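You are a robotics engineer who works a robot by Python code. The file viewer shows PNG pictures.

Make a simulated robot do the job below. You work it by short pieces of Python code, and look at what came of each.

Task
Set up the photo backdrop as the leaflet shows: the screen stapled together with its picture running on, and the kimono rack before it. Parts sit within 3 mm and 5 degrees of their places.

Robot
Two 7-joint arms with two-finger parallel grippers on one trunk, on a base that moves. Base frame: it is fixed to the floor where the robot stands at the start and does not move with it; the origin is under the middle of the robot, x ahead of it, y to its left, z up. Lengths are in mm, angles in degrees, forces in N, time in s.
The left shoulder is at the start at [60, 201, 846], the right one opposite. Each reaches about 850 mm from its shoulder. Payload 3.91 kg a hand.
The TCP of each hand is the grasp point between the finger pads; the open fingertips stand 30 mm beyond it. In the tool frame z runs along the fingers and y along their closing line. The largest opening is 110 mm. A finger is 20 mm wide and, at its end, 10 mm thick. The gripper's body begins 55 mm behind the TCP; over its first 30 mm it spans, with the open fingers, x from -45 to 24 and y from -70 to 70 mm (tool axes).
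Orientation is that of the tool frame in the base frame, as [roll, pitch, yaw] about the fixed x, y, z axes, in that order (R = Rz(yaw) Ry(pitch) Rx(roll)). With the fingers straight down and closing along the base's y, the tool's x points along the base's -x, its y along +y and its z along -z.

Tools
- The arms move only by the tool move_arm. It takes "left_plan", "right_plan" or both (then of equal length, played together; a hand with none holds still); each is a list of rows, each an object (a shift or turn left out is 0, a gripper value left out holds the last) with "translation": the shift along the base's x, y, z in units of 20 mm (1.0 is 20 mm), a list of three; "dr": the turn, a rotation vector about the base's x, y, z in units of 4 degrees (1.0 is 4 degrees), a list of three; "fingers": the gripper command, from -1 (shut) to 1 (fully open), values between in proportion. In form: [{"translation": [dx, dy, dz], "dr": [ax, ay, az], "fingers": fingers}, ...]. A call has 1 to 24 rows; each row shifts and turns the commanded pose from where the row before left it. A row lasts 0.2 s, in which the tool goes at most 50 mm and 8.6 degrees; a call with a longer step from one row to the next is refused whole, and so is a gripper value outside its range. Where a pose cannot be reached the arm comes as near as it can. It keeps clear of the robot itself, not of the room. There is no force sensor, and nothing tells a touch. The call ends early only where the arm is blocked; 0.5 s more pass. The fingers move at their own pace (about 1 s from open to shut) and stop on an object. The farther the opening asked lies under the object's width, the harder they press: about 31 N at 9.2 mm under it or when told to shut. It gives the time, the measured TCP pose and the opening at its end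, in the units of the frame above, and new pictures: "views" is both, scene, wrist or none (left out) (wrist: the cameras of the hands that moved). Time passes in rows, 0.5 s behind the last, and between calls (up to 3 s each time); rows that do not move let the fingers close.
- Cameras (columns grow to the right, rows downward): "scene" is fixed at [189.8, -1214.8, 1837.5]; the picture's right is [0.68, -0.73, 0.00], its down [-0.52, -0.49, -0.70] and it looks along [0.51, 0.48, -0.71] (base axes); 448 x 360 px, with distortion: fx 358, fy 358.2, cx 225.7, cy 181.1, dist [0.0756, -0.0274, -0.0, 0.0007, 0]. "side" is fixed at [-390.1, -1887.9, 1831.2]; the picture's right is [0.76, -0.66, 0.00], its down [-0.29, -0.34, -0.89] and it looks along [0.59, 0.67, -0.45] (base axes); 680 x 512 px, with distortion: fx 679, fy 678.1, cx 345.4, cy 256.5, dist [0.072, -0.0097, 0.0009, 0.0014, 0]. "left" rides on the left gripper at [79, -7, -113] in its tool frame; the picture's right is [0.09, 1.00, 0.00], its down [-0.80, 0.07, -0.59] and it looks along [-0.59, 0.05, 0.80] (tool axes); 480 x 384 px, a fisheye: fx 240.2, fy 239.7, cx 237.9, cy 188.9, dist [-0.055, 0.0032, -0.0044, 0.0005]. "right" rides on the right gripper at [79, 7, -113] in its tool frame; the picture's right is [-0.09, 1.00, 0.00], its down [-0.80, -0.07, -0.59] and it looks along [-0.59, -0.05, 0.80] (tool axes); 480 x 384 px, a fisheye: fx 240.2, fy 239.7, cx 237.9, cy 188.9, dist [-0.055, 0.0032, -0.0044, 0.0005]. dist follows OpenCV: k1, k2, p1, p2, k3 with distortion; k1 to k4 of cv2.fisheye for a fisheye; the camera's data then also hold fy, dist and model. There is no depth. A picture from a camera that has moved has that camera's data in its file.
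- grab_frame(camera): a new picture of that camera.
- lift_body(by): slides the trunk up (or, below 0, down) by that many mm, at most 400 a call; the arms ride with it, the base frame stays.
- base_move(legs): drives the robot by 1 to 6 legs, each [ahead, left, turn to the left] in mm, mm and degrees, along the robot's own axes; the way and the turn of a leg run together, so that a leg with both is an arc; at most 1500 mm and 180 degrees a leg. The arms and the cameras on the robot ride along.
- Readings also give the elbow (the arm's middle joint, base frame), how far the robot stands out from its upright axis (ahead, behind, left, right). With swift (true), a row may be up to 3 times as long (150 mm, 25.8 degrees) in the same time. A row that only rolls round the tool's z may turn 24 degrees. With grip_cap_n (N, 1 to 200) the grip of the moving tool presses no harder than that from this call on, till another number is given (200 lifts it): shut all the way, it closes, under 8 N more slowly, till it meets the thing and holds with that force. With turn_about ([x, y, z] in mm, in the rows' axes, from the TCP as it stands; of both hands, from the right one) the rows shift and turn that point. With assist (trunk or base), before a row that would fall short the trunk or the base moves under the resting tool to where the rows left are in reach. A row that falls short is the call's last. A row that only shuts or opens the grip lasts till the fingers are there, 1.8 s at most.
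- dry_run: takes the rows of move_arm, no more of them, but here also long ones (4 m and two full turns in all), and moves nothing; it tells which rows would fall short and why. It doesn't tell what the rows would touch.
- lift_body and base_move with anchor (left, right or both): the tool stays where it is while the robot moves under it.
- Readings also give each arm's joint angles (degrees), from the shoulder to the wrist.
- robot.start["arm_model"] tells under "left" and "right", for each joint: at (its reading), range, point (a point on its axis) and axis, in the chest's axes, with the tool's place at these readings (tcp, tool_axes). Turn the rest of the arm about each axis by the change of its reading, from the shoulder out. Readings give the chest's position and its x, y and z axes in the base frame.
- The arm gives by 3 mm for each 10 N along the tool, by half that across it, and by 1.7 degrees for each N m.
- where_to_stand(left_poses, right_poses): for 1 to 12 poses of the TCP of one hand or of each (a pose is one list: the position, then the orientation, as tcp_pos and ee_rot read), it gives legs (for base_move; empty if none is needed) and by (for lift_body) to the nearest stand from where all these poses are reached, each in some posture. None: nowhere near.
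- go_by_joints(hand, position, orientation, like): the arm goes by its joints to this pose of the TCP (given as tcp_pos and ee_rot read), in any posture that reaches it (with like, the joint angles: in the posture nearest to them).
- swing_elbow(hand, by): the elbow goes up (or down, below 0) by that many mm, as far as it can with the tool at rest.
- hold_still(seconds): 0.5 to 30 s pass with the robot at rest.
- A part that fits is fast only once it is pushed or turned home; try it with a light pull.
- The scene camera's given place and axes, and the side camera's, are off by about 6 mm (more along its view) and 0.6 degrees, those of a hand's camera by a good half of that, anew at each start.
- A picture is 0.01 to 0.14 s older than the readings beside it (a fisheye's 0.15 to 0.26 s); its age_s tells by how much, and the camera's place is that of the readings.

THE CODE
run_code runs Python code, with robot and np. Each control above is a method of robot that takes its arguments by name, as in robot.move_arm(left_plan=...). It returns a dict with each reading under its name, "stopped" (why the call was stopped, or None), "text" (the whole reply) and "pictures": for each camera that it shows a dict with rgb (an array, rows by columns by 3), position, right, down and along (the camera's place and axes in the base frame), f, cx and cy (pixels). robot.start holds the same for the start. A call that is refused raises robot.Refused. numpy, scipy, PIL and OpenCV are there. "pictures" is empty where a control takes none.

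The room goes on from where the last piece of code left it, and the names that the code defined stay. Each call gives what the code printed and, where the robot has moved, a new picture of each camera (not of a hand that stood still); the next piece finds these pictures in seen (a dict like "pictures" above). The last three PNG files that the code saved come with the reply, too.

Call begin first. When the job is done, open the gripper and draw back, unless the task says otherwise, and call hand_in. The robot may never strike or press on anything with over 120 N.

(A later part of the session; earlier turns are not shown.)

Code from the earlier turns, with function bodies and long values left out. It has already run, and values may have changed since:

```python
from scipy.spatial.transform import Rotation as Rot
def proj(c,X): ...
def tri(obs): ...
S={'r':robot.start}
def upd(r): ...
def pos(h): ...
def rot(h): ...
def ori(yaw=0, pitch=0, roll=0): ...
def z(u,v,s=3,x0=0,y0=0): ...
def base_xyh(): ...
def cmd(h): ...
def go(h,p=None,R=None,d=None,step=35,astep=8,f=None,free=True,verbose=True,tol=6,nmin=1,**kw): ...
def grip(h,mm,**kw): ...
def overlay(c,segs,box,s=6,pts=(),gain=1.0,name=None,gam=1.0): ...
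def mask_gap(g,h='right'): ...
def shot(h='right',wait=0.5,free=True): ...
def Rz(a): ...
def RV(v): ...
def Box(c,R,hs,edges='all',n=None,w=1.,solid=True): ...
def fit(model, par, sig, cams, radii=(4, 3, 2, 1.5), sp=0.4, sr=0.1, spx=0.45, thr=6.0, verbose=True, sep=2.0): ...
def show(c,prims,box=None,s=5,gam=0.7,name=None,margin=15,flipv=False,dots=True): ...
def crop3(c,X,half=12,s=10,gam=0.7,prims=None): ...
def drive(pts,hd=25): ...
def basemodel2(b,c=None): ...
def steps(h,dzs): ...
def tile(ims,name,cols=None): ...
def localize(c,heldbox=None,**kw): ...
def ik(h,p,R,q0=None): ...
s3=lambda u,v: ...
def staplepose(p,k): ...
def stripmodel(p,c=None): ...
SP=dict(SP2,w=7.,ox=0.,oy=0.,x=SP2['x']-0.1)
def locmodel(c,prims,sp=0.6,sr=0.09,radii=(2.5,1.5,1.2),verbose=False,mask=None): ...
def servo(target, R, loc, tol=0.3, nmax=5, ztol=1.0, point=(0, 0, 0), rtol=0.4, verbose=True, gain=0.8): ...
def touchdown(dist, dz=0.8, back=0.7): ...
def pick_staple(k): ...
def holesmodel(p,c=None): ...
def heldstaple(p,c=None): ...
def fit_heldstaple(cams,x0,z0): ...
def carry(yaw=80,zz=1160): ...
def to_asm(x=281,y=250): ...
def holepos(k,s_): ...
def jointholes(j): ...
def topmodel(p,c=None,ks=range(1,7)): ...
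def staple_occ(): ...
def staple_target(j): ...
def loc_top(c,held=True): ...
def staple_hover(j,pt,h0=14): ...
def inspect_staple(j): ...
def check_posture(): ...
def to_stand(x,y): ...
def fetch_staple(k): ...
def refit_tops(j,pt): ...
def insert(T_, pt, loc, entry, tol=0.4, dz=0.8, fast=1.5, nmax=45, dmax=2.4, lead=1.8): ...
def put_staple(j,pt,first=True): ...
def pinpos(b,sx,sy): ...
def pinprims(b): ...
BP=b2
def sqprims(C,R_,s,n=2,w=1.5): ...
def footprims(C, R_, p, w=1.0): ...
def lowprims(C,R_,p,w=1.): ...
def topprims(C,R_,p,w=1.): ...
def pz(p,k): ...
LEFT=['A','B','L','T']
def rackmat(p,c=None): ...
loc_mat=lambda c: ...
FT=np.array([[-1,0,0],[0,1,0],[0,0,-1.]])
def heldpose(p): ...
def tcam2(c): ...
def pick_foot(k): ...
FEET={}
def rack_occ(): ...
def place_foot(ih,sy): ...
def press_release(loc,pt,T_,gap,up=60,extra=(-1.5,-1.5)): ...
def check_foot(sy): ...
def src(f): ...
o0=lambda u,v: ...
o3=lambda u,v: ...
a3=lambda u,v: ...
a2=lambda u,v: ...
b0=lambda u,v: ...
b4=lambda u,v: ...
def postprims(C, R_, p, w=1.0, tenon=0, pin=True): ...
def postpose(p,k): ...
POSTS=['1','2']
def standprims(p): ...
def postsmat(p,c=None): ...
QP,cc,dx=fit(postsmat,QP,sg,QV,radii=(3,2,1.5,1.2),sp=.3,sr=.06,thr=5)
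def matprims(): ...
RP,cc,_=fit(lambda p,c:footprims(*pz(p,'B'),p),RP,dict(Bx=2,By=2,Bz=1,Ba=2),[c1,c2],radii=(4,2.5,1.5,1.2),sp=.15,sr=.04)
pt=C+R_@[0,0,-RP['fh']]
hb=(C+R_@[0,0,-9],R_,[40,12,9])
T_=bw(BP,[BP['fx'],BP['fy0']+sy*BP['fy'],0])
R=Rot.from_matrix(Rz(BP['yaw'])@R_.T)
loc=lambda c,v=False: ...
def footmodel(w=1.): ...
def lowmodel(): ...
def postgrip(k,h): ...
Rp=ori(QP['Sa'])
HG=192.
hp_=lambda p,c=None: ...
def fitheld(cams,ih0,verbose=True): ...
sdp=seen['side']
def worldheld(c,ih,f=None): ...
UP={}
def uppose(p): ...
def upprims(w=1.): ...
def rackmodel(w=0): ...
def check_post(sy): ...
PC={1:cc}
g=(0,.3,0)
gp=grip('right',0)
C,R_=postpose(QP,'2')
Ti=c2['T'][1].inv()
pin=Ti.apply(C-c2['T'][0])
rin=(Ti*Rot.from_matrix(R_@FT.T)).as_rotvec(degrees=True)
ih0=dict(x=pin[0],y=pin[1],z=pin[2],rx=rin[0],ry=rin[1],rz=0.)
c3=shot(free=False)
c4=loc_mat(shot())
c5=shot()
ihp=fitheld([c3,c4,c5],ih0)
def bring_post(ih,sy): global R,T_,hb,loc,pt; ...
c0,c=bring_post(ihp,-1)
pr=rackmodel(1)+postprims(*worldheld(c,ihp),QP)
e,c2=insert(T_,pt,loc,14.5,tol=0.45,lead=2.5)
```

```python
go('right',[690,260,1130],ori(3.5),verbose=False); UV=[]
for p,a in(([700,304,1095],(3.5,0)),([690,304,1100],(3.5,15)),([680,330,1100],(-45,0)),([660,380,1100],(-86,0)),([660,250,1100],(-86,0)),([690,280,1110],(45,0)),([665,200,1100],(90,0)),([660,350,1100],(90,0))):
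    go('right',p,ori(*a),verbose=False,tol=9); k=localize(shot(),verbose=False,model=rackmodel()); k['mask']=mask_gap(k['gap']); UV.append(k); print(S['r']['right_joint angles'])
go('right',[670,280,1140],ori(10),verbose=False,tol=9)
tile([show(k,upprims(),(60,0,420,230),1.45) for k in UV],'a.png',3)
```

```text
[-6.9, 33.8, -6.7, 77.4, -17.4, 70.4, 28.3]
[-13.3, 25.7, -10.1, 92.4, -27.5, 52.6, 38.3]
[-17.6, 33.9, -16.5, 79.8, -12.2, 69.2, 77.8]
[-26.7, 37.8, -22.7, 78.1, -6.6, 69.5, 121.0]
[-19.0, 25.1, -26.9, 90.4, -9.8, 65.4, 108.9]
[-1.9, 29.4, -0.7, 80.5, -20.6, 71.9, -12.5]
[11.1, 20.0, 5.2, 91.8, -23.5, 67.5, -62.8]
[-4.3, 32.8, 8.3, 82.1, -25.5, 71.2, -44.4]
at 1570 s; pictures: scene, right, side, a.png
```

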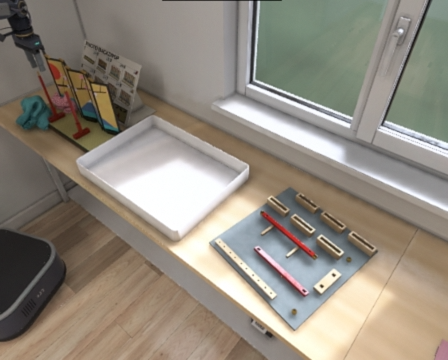

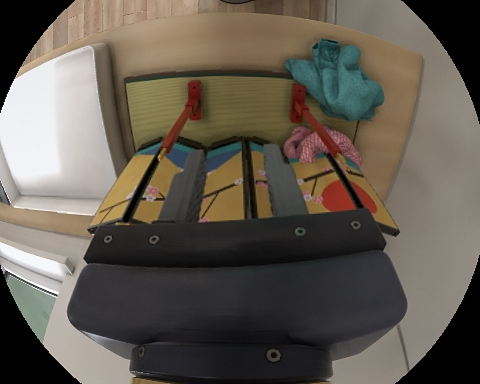

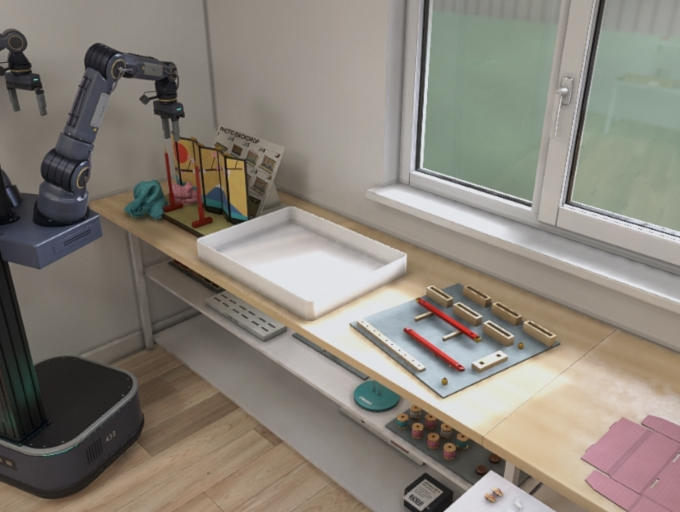

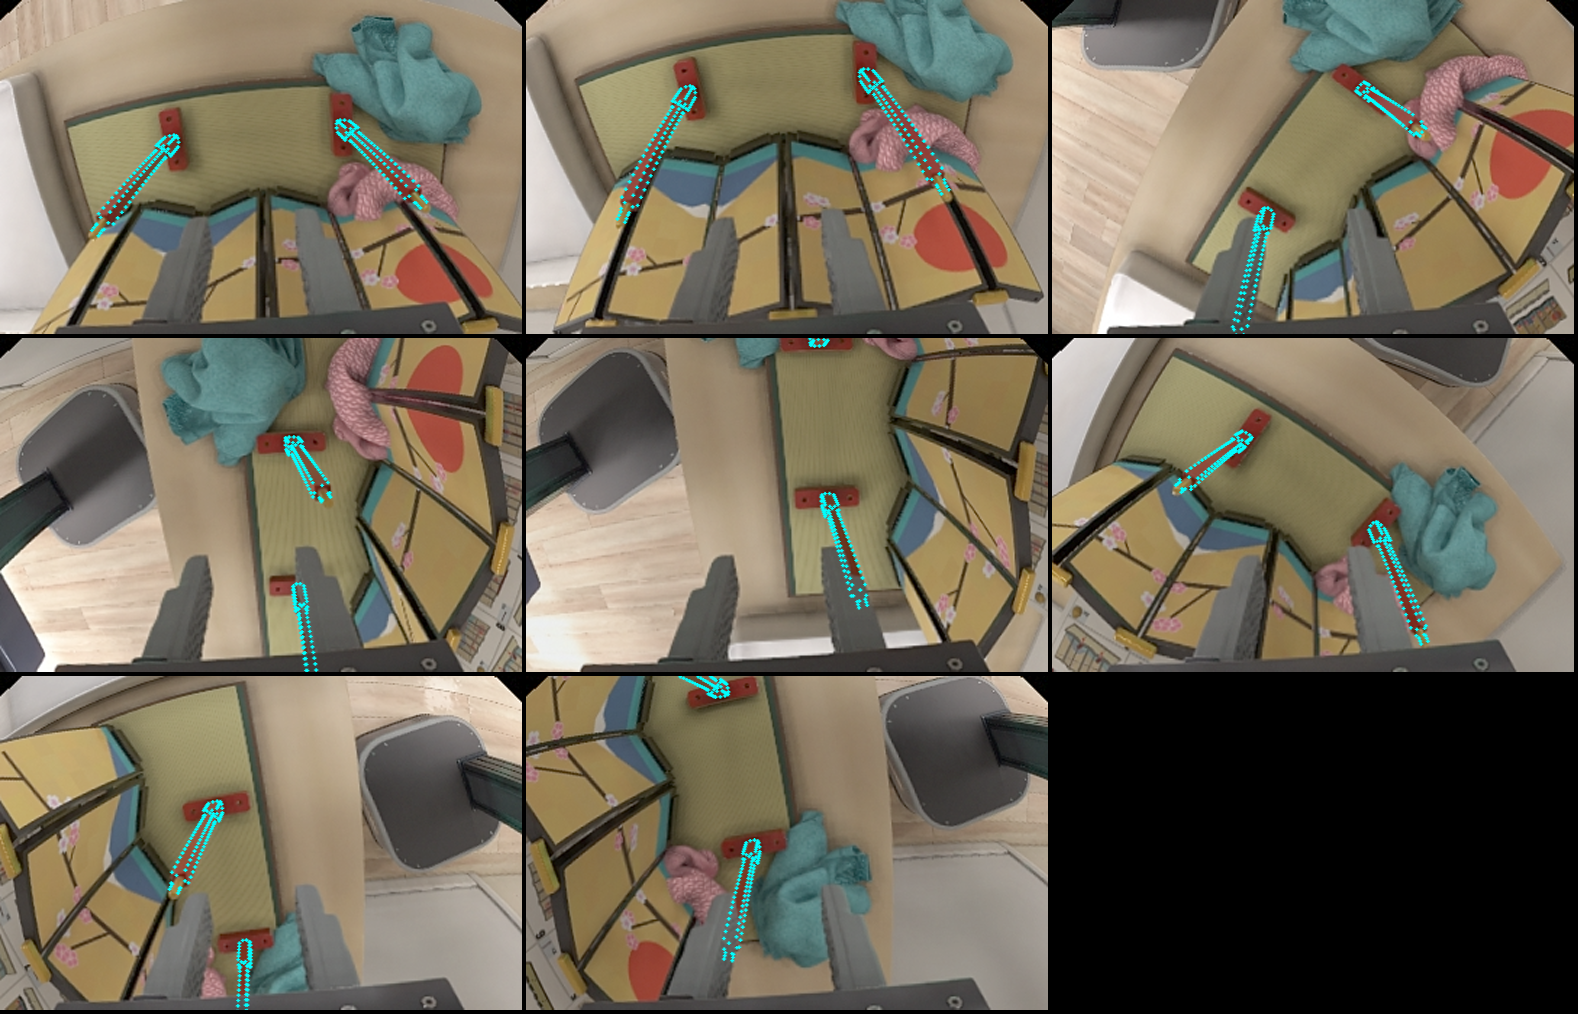

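```python
def mk(p,k): return dict(x=p[k+'x'],y=p[k+'y'],z=p[k+'z'],rx=p[k+'rx'],ry=p[k+'ry'],a=p[k+'a'])
def post2(C,R_,p,w=1.):
    pr=postprims(C,R_,p,w=w); pr[1]['n']=(2,2,18); pr[2]['n']=5
    return pr
def both(p,c=None):
    q=dict(QP,hs=p['hs'],hp=p['hs']+21,rp=p['rp'],ws=p['ws'],hc=p['hc'])
    return post2(*uppose(mk(p,'L')),q)+post2(*uppose(mk(p,'R')),q)+footmodel()+basemodel2(BP)
p=dict(hs=210.,rp=2.7,ws=9.1,hc=48.8)
for k,s_ in(('L',1),('R',-1)):
    for n,v in UP[s_].items(): p[k+n]=v
    p[k+'a']=BP['yaw']
sg=dict(hs=2,rp=.3,ws=.2,hc=1); 
for k in 'LR': sg.update({k+'x':.4,k+'y':.4,k+'z':1.,k+'rx':.5,k+'ry':.5,k+'a':1.})
allv=UV+PC[1]+PC[-1]
for k in PC[1]: k['noR']=True
pb,cc,dx=fit(lambda p,c:[q for i,q in enumerate(both(p)) if not(c.get('noR') and 4<=i<8)],p,sg,allv,radii=(2.5,1.5,1.2),sp=.35,sr=.06,thr=5)
for k in 'LR':
    C,R_=uppose(mk(pb,k)); print(k,C,C+R_@[0,0,pb['hs']])
ims=[]
for k in 'LR':
    C,R_=uppose(mk(pb,k))
    ims+=[crop3(c,C+R_@[0,0,pb['hs']+8],16,6,prims=both(pb)) for c in cc[:8]]
tile(ims,'a.png',8)
```

```text
n [293, 294, 152, 163, 152, 205, 226, 177, 182, 212, 201, 233, 265, 257] med|e| 0.16 hs=209.90(0.49) rp=3.00(0.05) ws=9.32(0.04) hc=50.33(0.48) Lx=700.65(0.12) Ly=404.04(0.14) Lz=814.24(0.48) Lrx=-0.16(0.05) Lry=-0.05(0.05) La=3.63(0.62) Rx=713.34(0.13) Ry=203.62(0.13) Rz=813.36(0.49) Rrx=-0.10(0.05) Rry=-0.18(0.05) Ra=3.68(0.70)
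L [700.65 404.04 814.24] [ 700.45  404.63 1024.13]
R [713.34 203.62 813.36] [ 712.68  204.   1023.25]
at 1570 s; pictures: a.png
```

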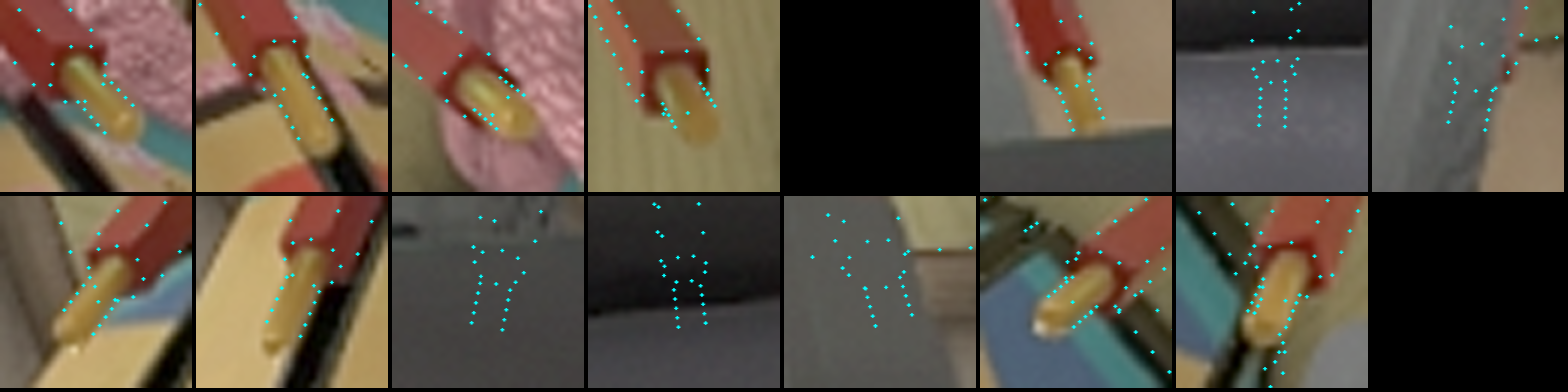

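```python
for k,s_ in(('L',1),('R',-1)): UP[s_]=mk(pb,k)
QP.update(hs=210.,hp=232.,rp=2.9,ws=9.2,hc=49.5)
carry(10,1160); check_posture(); drive([(190,-500),(170,-800)]); check_posture()
grip('right',30); HV=[]
for yaw in(-48,42):
    go('right',[730,-1080,1130],ori(yaw),verbose=False,tol=9); upd(robot.hold_still(seconds=0.6))
    HV.append((pos('right'),rot('right'),robot.grab_frame(camera='side')['pictures']['side'],robot.grab_frame(camera='scene')['pictures']['scene']))
ims=[]
for p_,R__,s1,s2 in HV:
    u,v=proj(dict(sdp,rgb=s1['rgb']),p_+[0,0,100])[0]; ims.append(overlay(dict(sdp,rgb=s1['rgb']),[],(int(u)-65,int(v)-75,int(u)+65,int(v)+65),6,gam=.6))
tile(ims,'a.png')
```

```text
base [ 165.8 -788.4   24.1] chest [167.1, -790.5, 1132.9]
at 1586 s; pictures: scene, right, left, side, a.png
```

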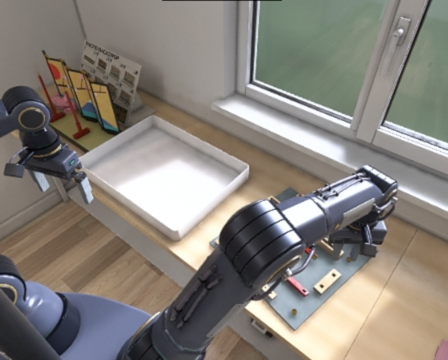

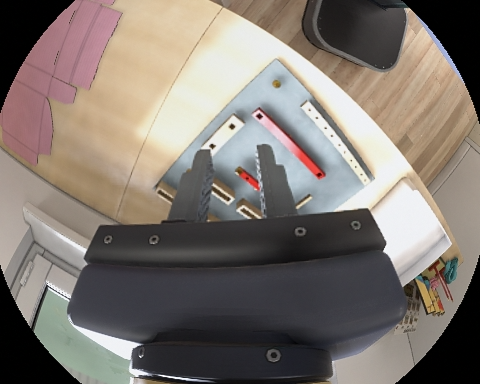

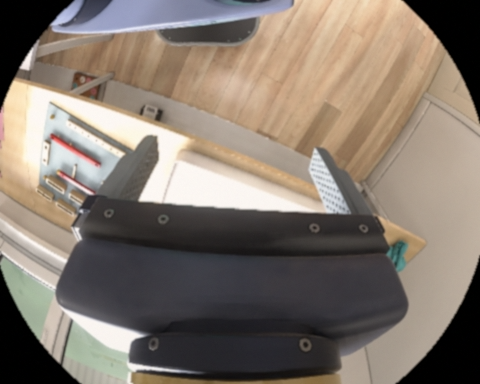

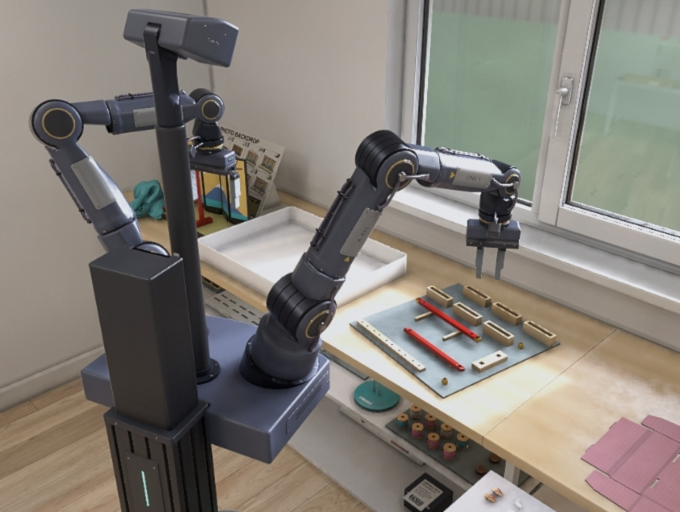

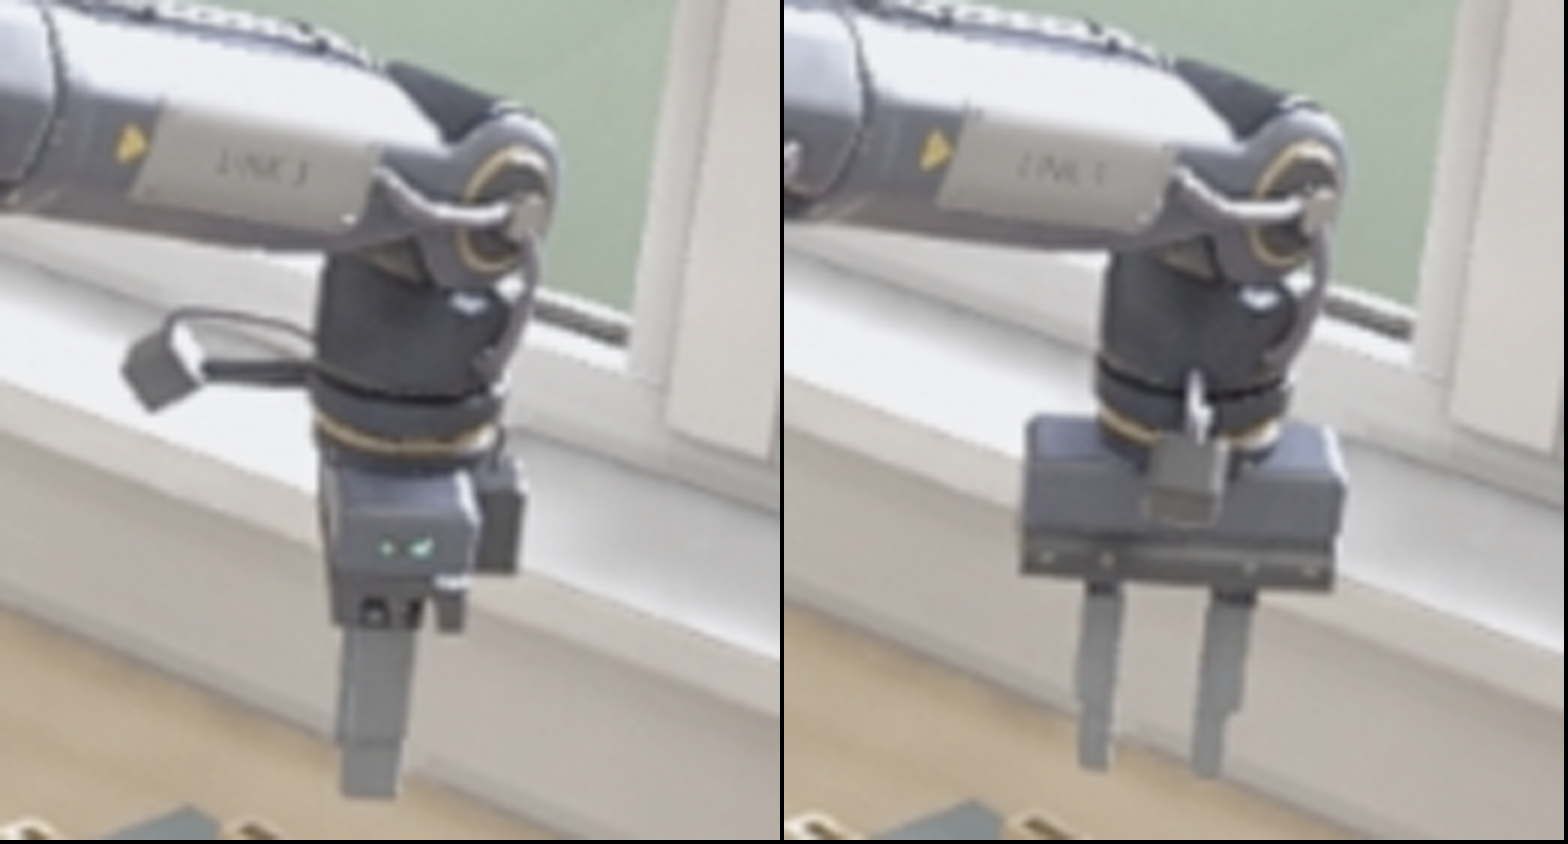

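```python
def matprims(): return rackmat(RP)+stripmodel(SP)+postsmat(QP)
grip('right',90); LBV=[]
for p,a in(([790,-925,880],(-6.4,10)),([775,-990,875],(-6.4,10)),([790,-840,880],(-6.4,10)),([740,-900,900],(-96,-10)),([800,-960,900],(-96,0))):
    go('right',[p[0],p[1],max(p[2],cmd('right')['p'][2]) if not LBV else p[2]],ori(*a),verbose=False,tol=9); go('right',p,verbose=False,tol=9); LBV.append(loc_mat(shot())); print(S['r']['right_joint angles'],LBV[-1]['dx'])
go('right',[780,-900,950],ori(-50),verbose=False,tol=9)
tile([overlay(k,[],(60,0,420,200),2.2,gam=.7) for k in LBV],'a.png',2)
```

```text
[9.8, 47.4, -17.2, 91.2, -17.7, 26.5, 23.7] [-1.23  0.4  -0.07 -0.08  0.01  0.02]
[19.0, 43.4, -15.1, 94.9, -17.9, 23.4, 16.1] [-0.25 -0.49  0.65  0.02 -0.03  0.06]
[-1.8, 52.2, -20.1, 88.7, -15.7, 28.3, 33.1] [-1.05 -0.07  1.17 -0.19 -0.05 -0.  ]
[2.6, 44.0, -28.0, 96.8, 18.4, 35.0, 82.6] [-0.9   0.32  0.96  0.06  0.06  0.1 ]
[3.8, 51.4, -35.3, 80.5, 12.8, 45.2, 85.9] [-0.35  0.92  1.18  0.09  0.04  0.06]
at 1605 s; pictures: scene, right, side, a.png
```

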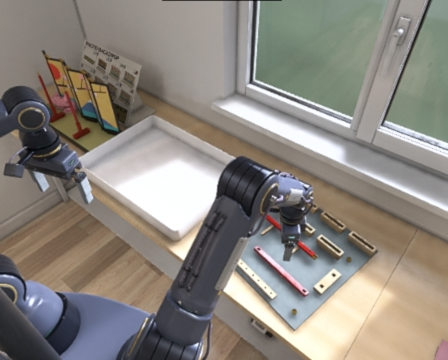

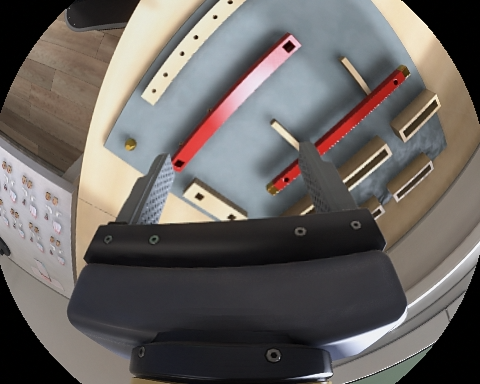

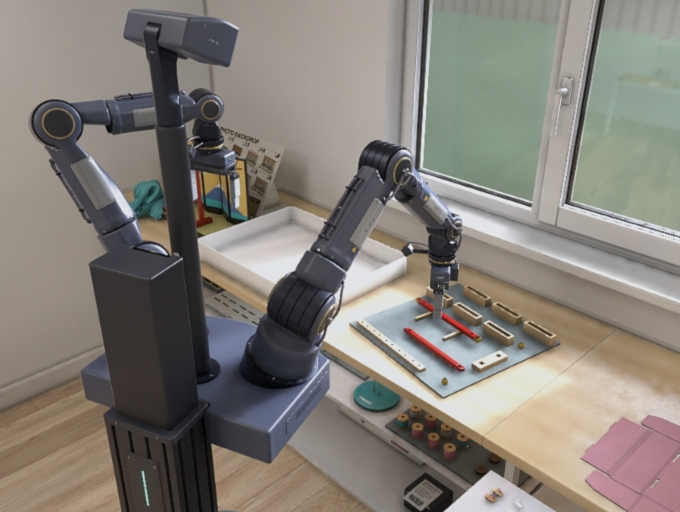

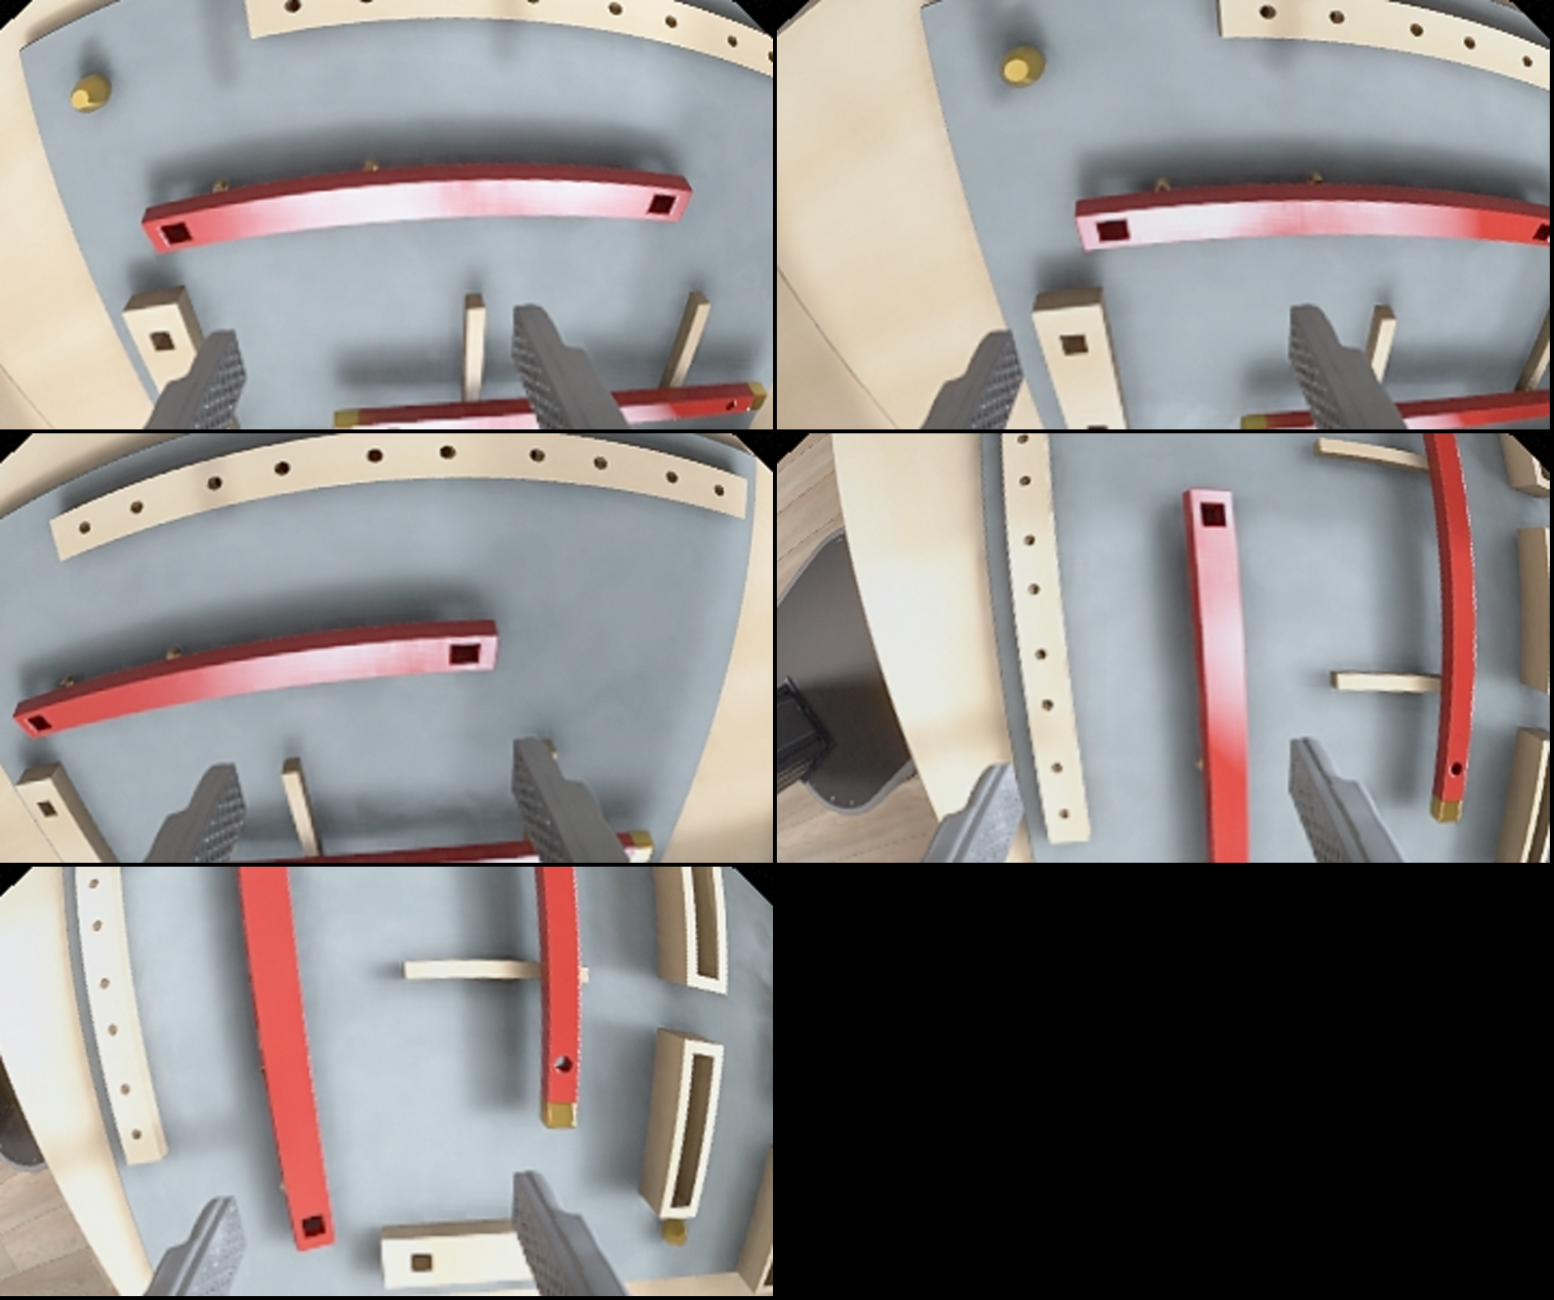

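```python
f0=lambda u,v:z(u,v,2.2,60,0); k_=1
P1=tri([(LBV[0],f0(371/0.977,164/0.977)),(LBV[1],f0((1316-777)/0.977,177/0.977)),(LBV[2],f0(174/0.977,(653-433)/0.977))]); P2=tri([(LBV[0],f0(221/0.977,186/0.977)),(LBV[1],f0((1162-777)/0.977,184/0.977)),(LBV[2],f0(68/0.977,(682-433)/0.977))])
print(P1,P2)
tile([crop3(k,P_[0],14,11) for P_ in(P1,P2) for k in LBV],'a.png',5)
def lowp(C,R_,p,w=1.):
    pr=lowprims(C,R_,p,w); pr[0]['edges']='all'; pr[0]['w']=w; return pr
RP2,cc,_=fit(lambda p,c:lowp(*pz(p,'L'),p)+topprims(*pz(p,'T'),p)+stripmodel(SP)+standprims(QP),dict(RP,lh=10.),dict(Lx=1,Ly=1,Lz=1.5,La=.5,lw=1,ll=1,ld=.7,ls=.5,lh=1.5),LBV,radii=(3,2,1.5,1.2),sp=.5,sr=.08,thr=5)
tile([show(k,lowp(*pz(RP2,'L'),RP2),None,4) for k in cc[:3]],'b.png',1)
```

```text
(array([ 755.64, -919.48,  789.55]), [[-0.2, 0.2], [0.2, 0.5], [-0.0, -0.6]]) (array([ 749.4 , -979.72,  789.15]), [[-0.3, 0.4], [0.3, 0.4], [0.0, -0.6]])
n [176, 181, 200, 146, 132] med|e| 0.16 Lx=770.28(0.08) Ly=-901.70(0.12) Lz=801.10(0.20) La=-6.39(0.04) lw=15.23(0.11) ll=224.41(0.37) ld=99.05(0.14) ls=9.33(0.14) lh=17.26(0.29)
at 1605 s; pictures: a.png, b.png
```

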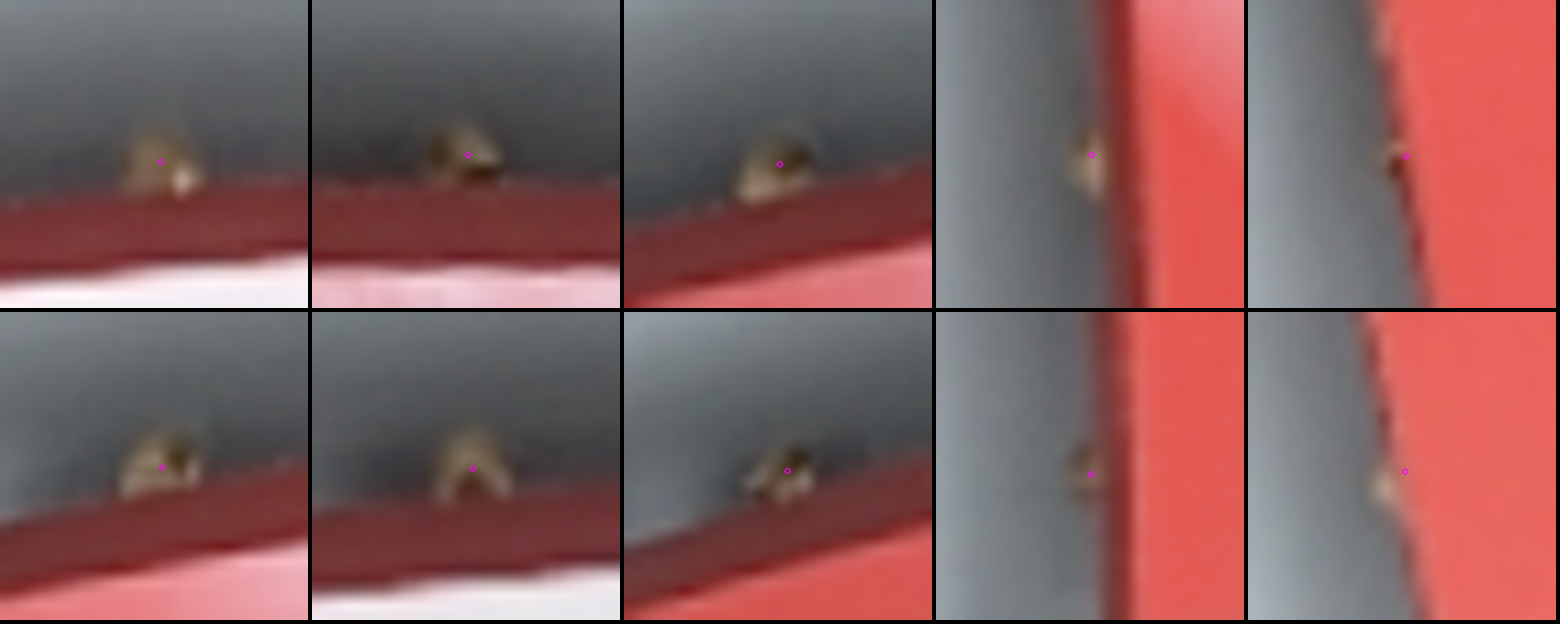

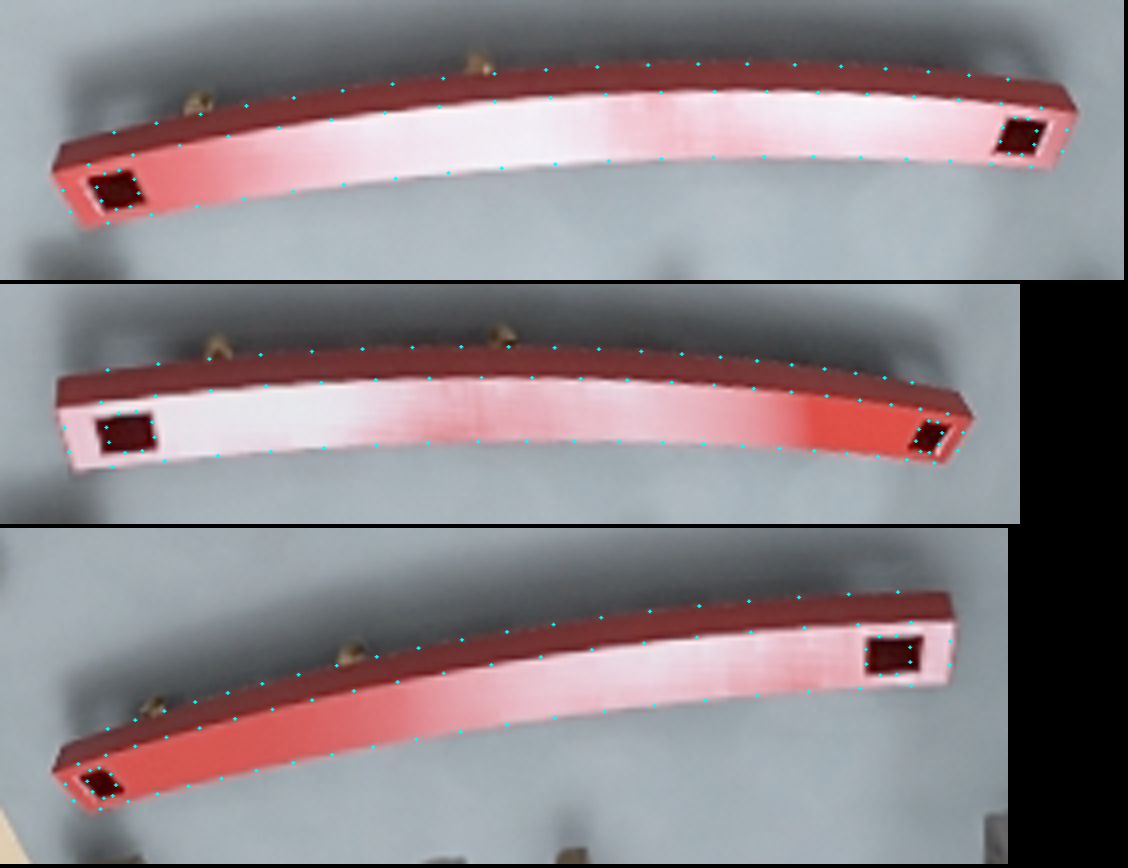

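```python
BX={}
ims=[]
for nm,X in(('r',[759,-1001,801]),('l',[781.5,-802,801])):
    for i in(0,1,2,4 if nm=='r' else 3):
        u,v=np.round(proj(LBV[i],X)[0]).astype(int); BX[nm,i]=(u-20,v-20); ims.append(overlay(LBV[i],[],(u-20,v-20,u+20,v+20),9.9,gam=.7))
print(BX); tile(ims,'a.png',4)
```

```text
{('r', 0): (np.int64(121), np.int64(88)), ('r', 1): (np.int64(196), np.int64(87)), ('r', 2): (np.int64(57), np.int64(114)), ('r', 4): (np.int64(185), np.int64(148)), ('l', 0): (np.int64(348), np.int64(75)), ('l', 1): (np.int64(398), np.int64(88)), ('l', 2): (np.int64(256), np.int64(82)), ('l', 3): (np.int64(242), np.int64(18))}
at 1605 s; pictures: a.png
```

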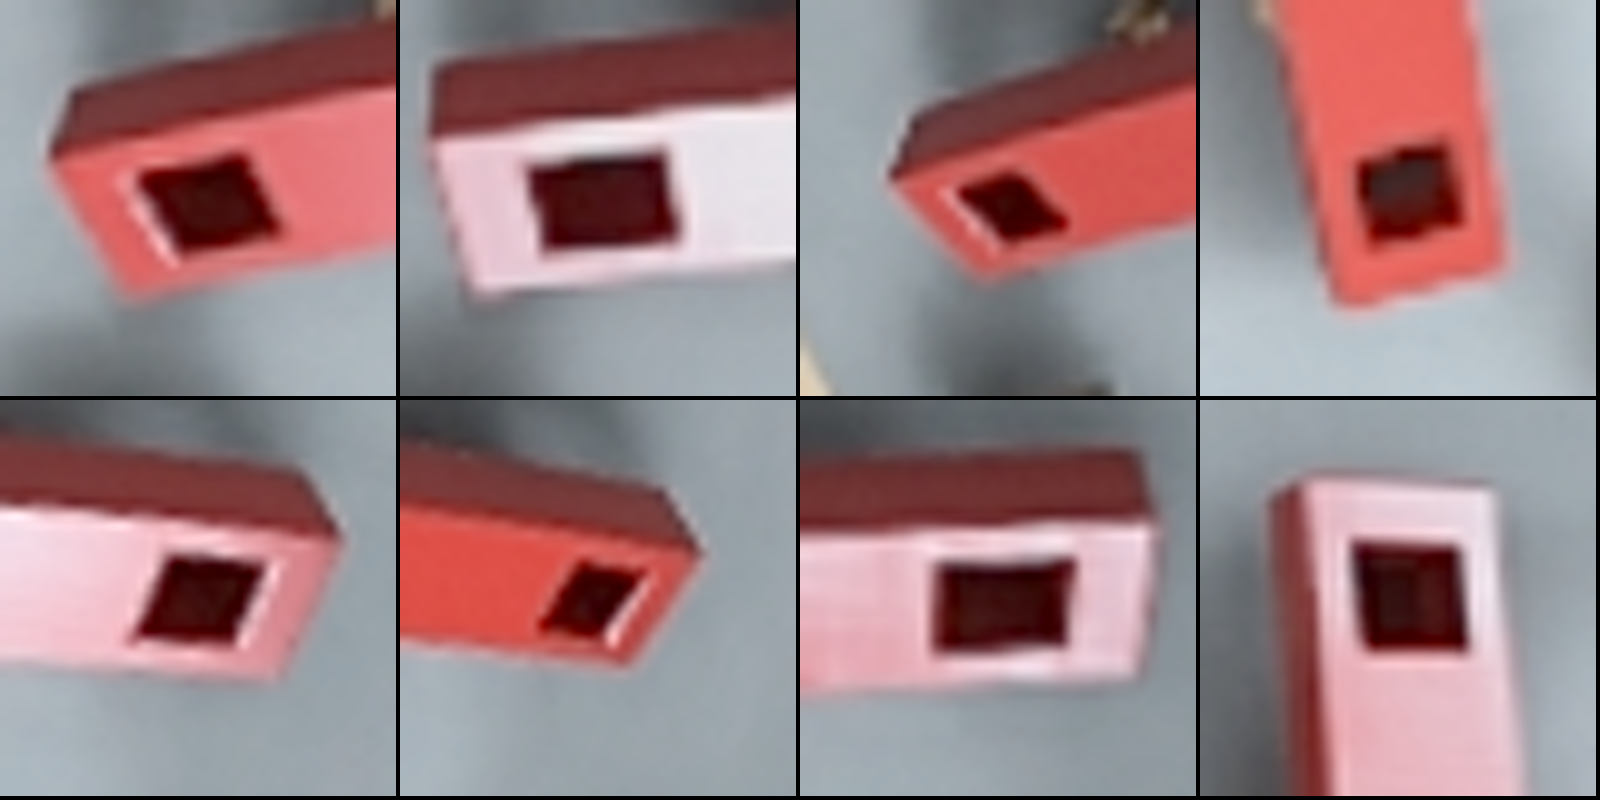

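```python
def T4(nm,d):
    cols={0:0,1:400,2:800,4:1200,3:1200}; r0=0 if nm=='r' else 400
    return tri([(LBV[i],z(u-cols[i],v-r0,9.9,*BX[nm,i])) for i,(u,v) in d.items()])
print('r top -x',T4('r',{0:(48,160),1:(430,140),2:(888,178),4:(1338,310)}))
print('r top +x',T4('r',{0:(130,302),1:(477,298),2:(985,283),4:(1512,268)}))
print('r bot -x',T4('r',{0:(72,92),1:(436,62),2:(915,112)}))
print('l top -x',T4('l',{0:(345,542),1:(705,553),2:(1158,520),3:(1305,478)}))
print('l top +x',T4('l',{0:(278,682),1:(630,665),2:(1137,678),3:(1497,488)}))
print('l bot -x',T4('l',{0:(300,468),1:(660,490),2:(1137,449),3:(1268,497)}))
print('r hole',T4('r',{0:(208,205),1:(603,200),2:(1012,209),4:(1410,194)}))
print('l hole',T4('l',{0:(202,600),1:(595,602),2:(1002,606),3:(1410,597)}))
```

```text
r top -x (array([  748.9 , -1012.2 ,   803.63]), [[-0.3, 0.0], [0.4, -0.2], [0.1, -0.0], [0.1, 0.1]])
r top +x (array([  767.81, -1014.46,   797.2 ]), [[-0.0, 0.1], [0.3, 0.1], [-0.2, -0.3], [0.2, -0.0]])
r bot -x (array([  746.06, -1012.19,   794.68]), [[-0.2, -0.1], [0.1, 0.2], [0.1, -0.1]])
l top -x (array([ 774.51, -788.1 ,  803.06]), [[-0.2, -0.2], [-0.1, 0.3], [0.2, 0.1], [-0.3, 0.0]])
l top +x (array([ 793.11, -790.25,  796.28]), [[-0.2, -0.1], [-0.1, 0.4], [0.3, -0.1], [-0.5, 0.0]])
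l bot -x (array([ 771.65, -787.63,  793.34]), [[-0.0, 0.3], [0.1, -0.1], [0.2, -0.2], [0.0, 0.2]])
r hole (array([  759.74, -1001.12,   800.09]), [[-0.1, 0.2], [0.1, 0.2], [-0.1, -0.3], [0.0, -0.1]])
l hole (array([ 782.12, -801.86,  800.08]), [[0.0, 0.1], [-0.1, 0.0], [0.2, 0.1], [-0.2, 0.1]])
at 1605 s; pictures: none, as the robot has not moved
```

```python
def lowprims(C,R_,p,w=1.):
    pr=[Box(C+R_@[0,0,-p['lh']/2],R_,[p['lw']/2,p['ll']/2,p['lh']/2],edges='all',n=(2,20,0),w=w)]
    for s_ in(-1,1): pr+=sqprims(C+R_@[0,s_*p['ld'],-0.3],R_,p['ls'],w=1.5*w)
    return pr
def pz(p,k): return np.array([p[k+'x'],p[k+'y'],p[k+'z']]),Rz(p[k+'a'])@RV([0,p.get(k+'r',0.),0])
RP.update(Lx=771.1,Ly=-901.3,Lz=800.05,Lr=19.,La=-6.42,lw=20.,lh=10.,ll=225.5,ld=100.2,ls=10.3)
RP,cc,_=fit(lambda p,c:rackmat(p)+stripmodel(SP)+standprims(QP),RP,dict(Lx=1,Ly=1,Lz=1.,La=.5,Lr=2,lw=.7,ll=1,ld=.7,ls=.5,lh=.7),LBV,radii=(2,1.5,1.2),sp=.5,sr=.08,thr=5)
tile([show(k,lowprims(*pz(RP,'L'),RP),None,4) for k in cc[:3]],'b.png',1)
FL=Rz(-90)  # bar frame -> tool yaw frame
def bargrasp(k,s,depth,pitch=0.):
    # tool pose: pad point (tool z=30-..) ; returns point on the bar's top centre line and tool orientation
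    C,R_=pz(RP,k); return C+R_@[0,s,0],Rot.from_matrix(R_)*ori(-90,pitch)
G,Rg=bargrasp('L',18,5); print(G,Rg.as_matrix())
print(ik('right',G-Rg.apply([0,0,25]),Rg))
```

```text
n [162, 167, 184, 167, 141] med|e| 0.14 Lx=770.93(0.08) Ly=-901.59(0.16) Lz=799.96(0.19) La=-6.37(0.04) Lr=17.67(0.44) lw=18.85(0.11) ll=225.59(0.32) ld=100.20(0.70) ls=10.30(0.50) lh=10.21(0.16)
[ 772.92 -883.7   799.96] [[ 0.11  0.95 -0.3 ]
 [ 0.99 -0.11  0.03]
 [ 0.   -0.3  -0.95]]
(array([ 22.31,  65.18,   3.  ,  62.94, -20.06,  64.16, 113.03]), np.float64(5.469263023740919e-26))
at 1605 s; pictures: b.png
```

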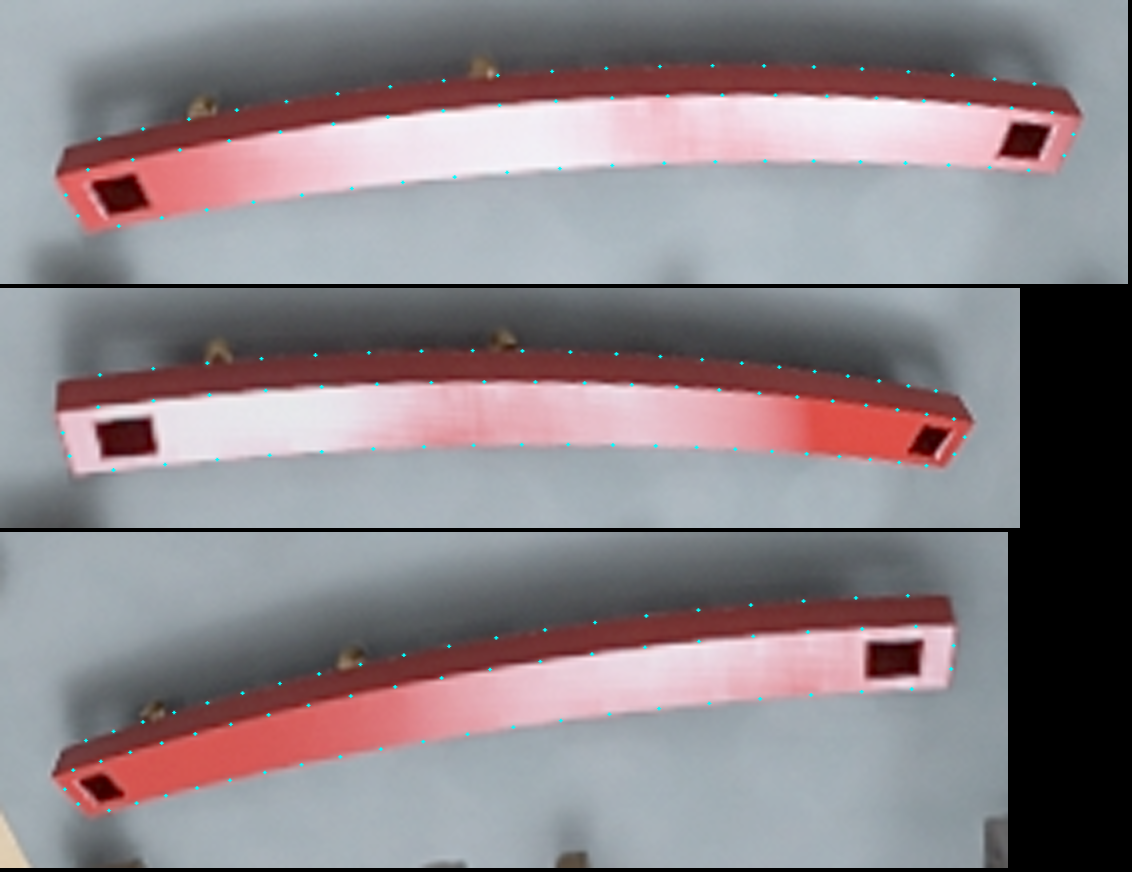

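```python
def lowprims(C,R_,p,w=1.):
    pr=[Box(C+R_@[0,0,-p['lh']/2],R_,[p['lw']/2,p['ll']/2,p['lh']/2],edges='all',n=(2,20,0),w=w)]
    for s_ in(-1,1): pr+=sqprims(C+R_@[0,s_*p['ld'],0],R_,p['ls'],w=1.0*w)
    return pr
RP.update(Lr=18.2,lw=19.2)
G,Rg=bargrasp('L',8,5); gl=np.array([0,0.3,25.]); nrm=-Rg.apply([0,0,1]); grip('right',27,grip_cap_n=200)
go('right',G-Rg.apply(gl)+nrm*110,Rg,tol=9); check_posture(); go('right',G-Rg.apply(gl)+nrm*35,Rg,step=20,tol=9)
c0=servo(G+nrm*25,Rg,loc_mat,tol=0.8,point=gl,rtol=0.5)
go('right',d=-nrm*14,step=5,free=False,verbose=False); c1=servo(G+nrm*10,Rg,loc_mat,tol=0.7,point=gl,rtol=0.6)
tile([show(k,matprims(),(100,0,380,230),2.8) for k in(c0,c1)],'a.png'); print(S['r']['right_joint angles'])
```

```text
right cmd [ 813.44 -898.28  928.3 ] err [-0.94 -1.02  0.6 ] rerr [-0.06  0.41  0.17] gap 26.6 q4 55.7
right cmd [ 790.16 -895.68  857.05] err [-1.46 -0.52 -0.45] rerr [0.02 0.2  0.27] gap 26.6 q4 62.3
  e [ 3.01 -0.48 10.25] r [0.04 0.33 0.3 ]
  e [-0.11  0.05  2.61] r [-0.02  0.3   0.29]
  e [ 0.38  0.39 -0.17] r [-0.01  0.33  0.34]
  e [0.49 0.72 1.5 ] r [0.01 0.3  0.3 ]
  e [ 0.09  0.3  -0.05] r [-0.04  0.31  0.29]
[6.3, 67.9, -31.6, 62.9, 14.8, 65.1, 92.9]
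at 1615 s; pictures: scene, right, side, a.png
```

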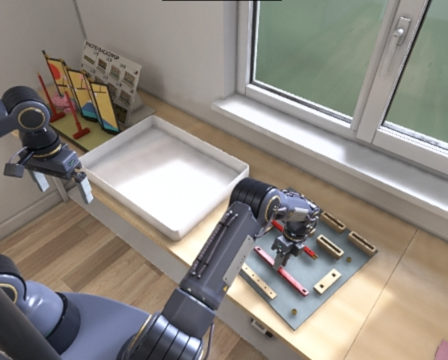

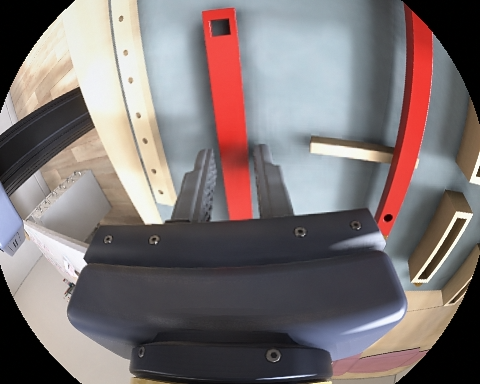

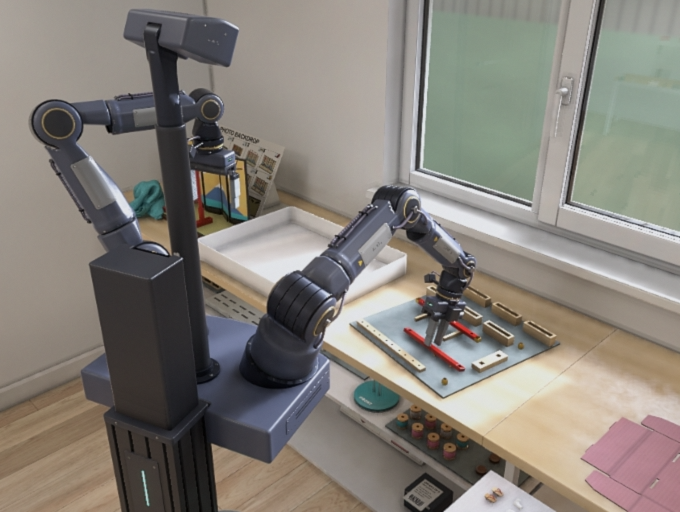

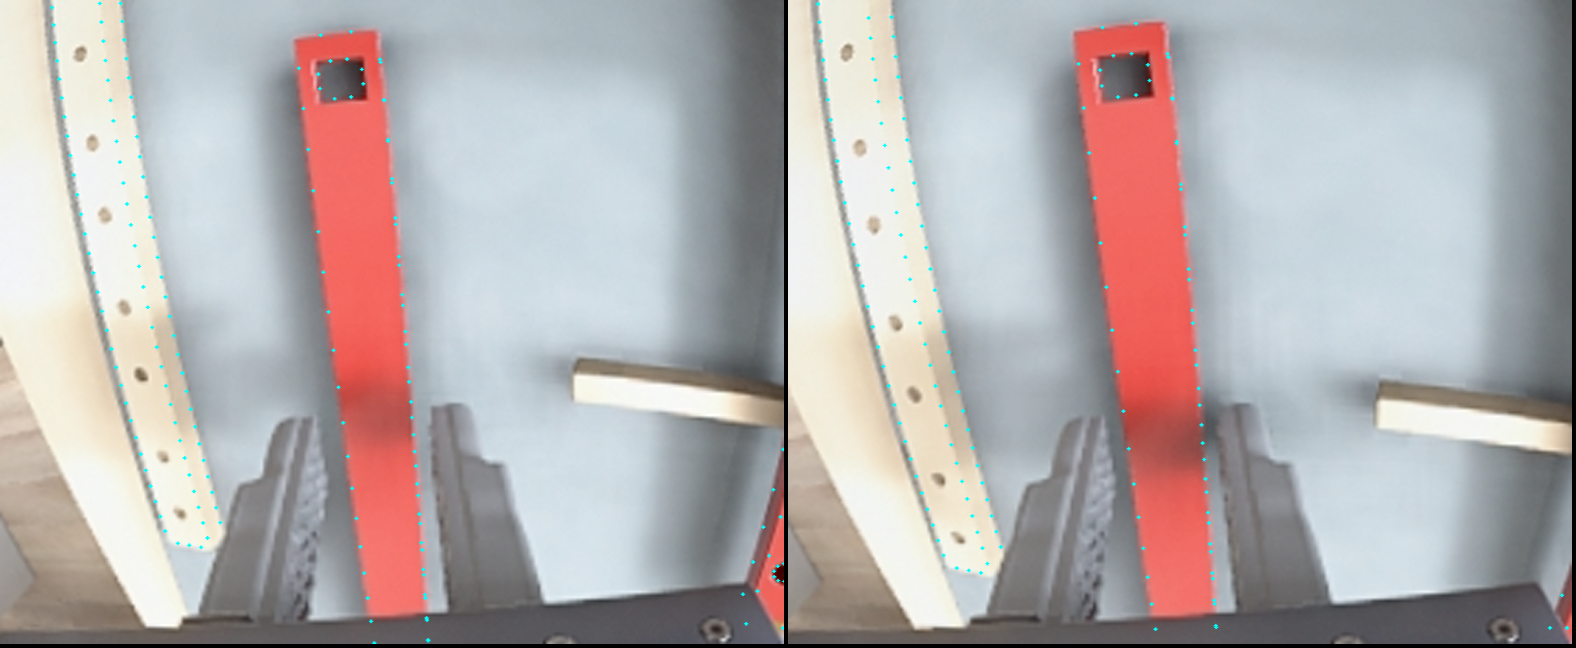

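```python
go('right',d=-nrm*7,step=4,free=False,verbose=False); c1=servo(G+nrm*2.5,Rg,loc_mat,tol=0.8,point=gl,rtol=0.7,nmax=2)
go('right',d=-nrm*3.2,step=2,free=False,verbose=False); c1=loc_mat(shot(free=False)); print(Rg.inv().apply(c1['T'][0]+c1['T'][1].apply(gl)-G),pos('right')-cmd('right')['p'])
gp=grip('right',0); print(gp); c2=loc_mat(shot(free=False))
C,R_=pz(RP,'L'); Ti=c2['T'][1].inv(); pin=Ti.apply(C-c2['T'][0]); print(pin)
assert 18<gp<21
steps('right',[2,3,5]); go('right',d=[0,0,20],step=8); LEFT.remove('L'); c3=shot()
def barpose(p): return np.array([p['x'],p['y'],p['z']]),RV([p['rx'],p['ry'],p['rz']])@ori(-90,p.get('pitch',0.)).inv().as_matrix()
ihl=dict(x=pin[0],y=0.3,z=pin[2],rx=0.,ry=0.,rz=0.)
ihl,_,_=fit(lambda p,c:lowprims(*barpose(p),RP),ihl,dict(x=1,y=.5,z=.5,rz=.5,ry=.5),[tcam2(c3)],radii=(2.5,1.5,1.2),thr=5)
tile([show(tcam2(k),lowprims(*barpose(ihl),RP),(170,0,300,230),4) for k in(c2,c3)],'a.png')
```

```text
e [-0.37  0.3   0.81] r [-0.03  0.28  0.27]
[ 0.51 -0.56 -1.19] [-1.16  1.94  1.48]
18.9
[-8.39  0.56 25.95]
824.5/824.4 827.5/828.3 832.5/833.5
right cmd [ 779.76 -895.14  852.52] err [-0.66  1.54  0.78] rerr [-0.08  0.18  0.14] gap 18.9 q4 65.1
n [28] med|e| 0.27 x=-9.15(0.16) y=0.22(0.16) z=25.51(0.47) rz=0.18(0.13) ry=0.49(0.44)
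at 1622 s; pictures: scene, right, side, a.png
```

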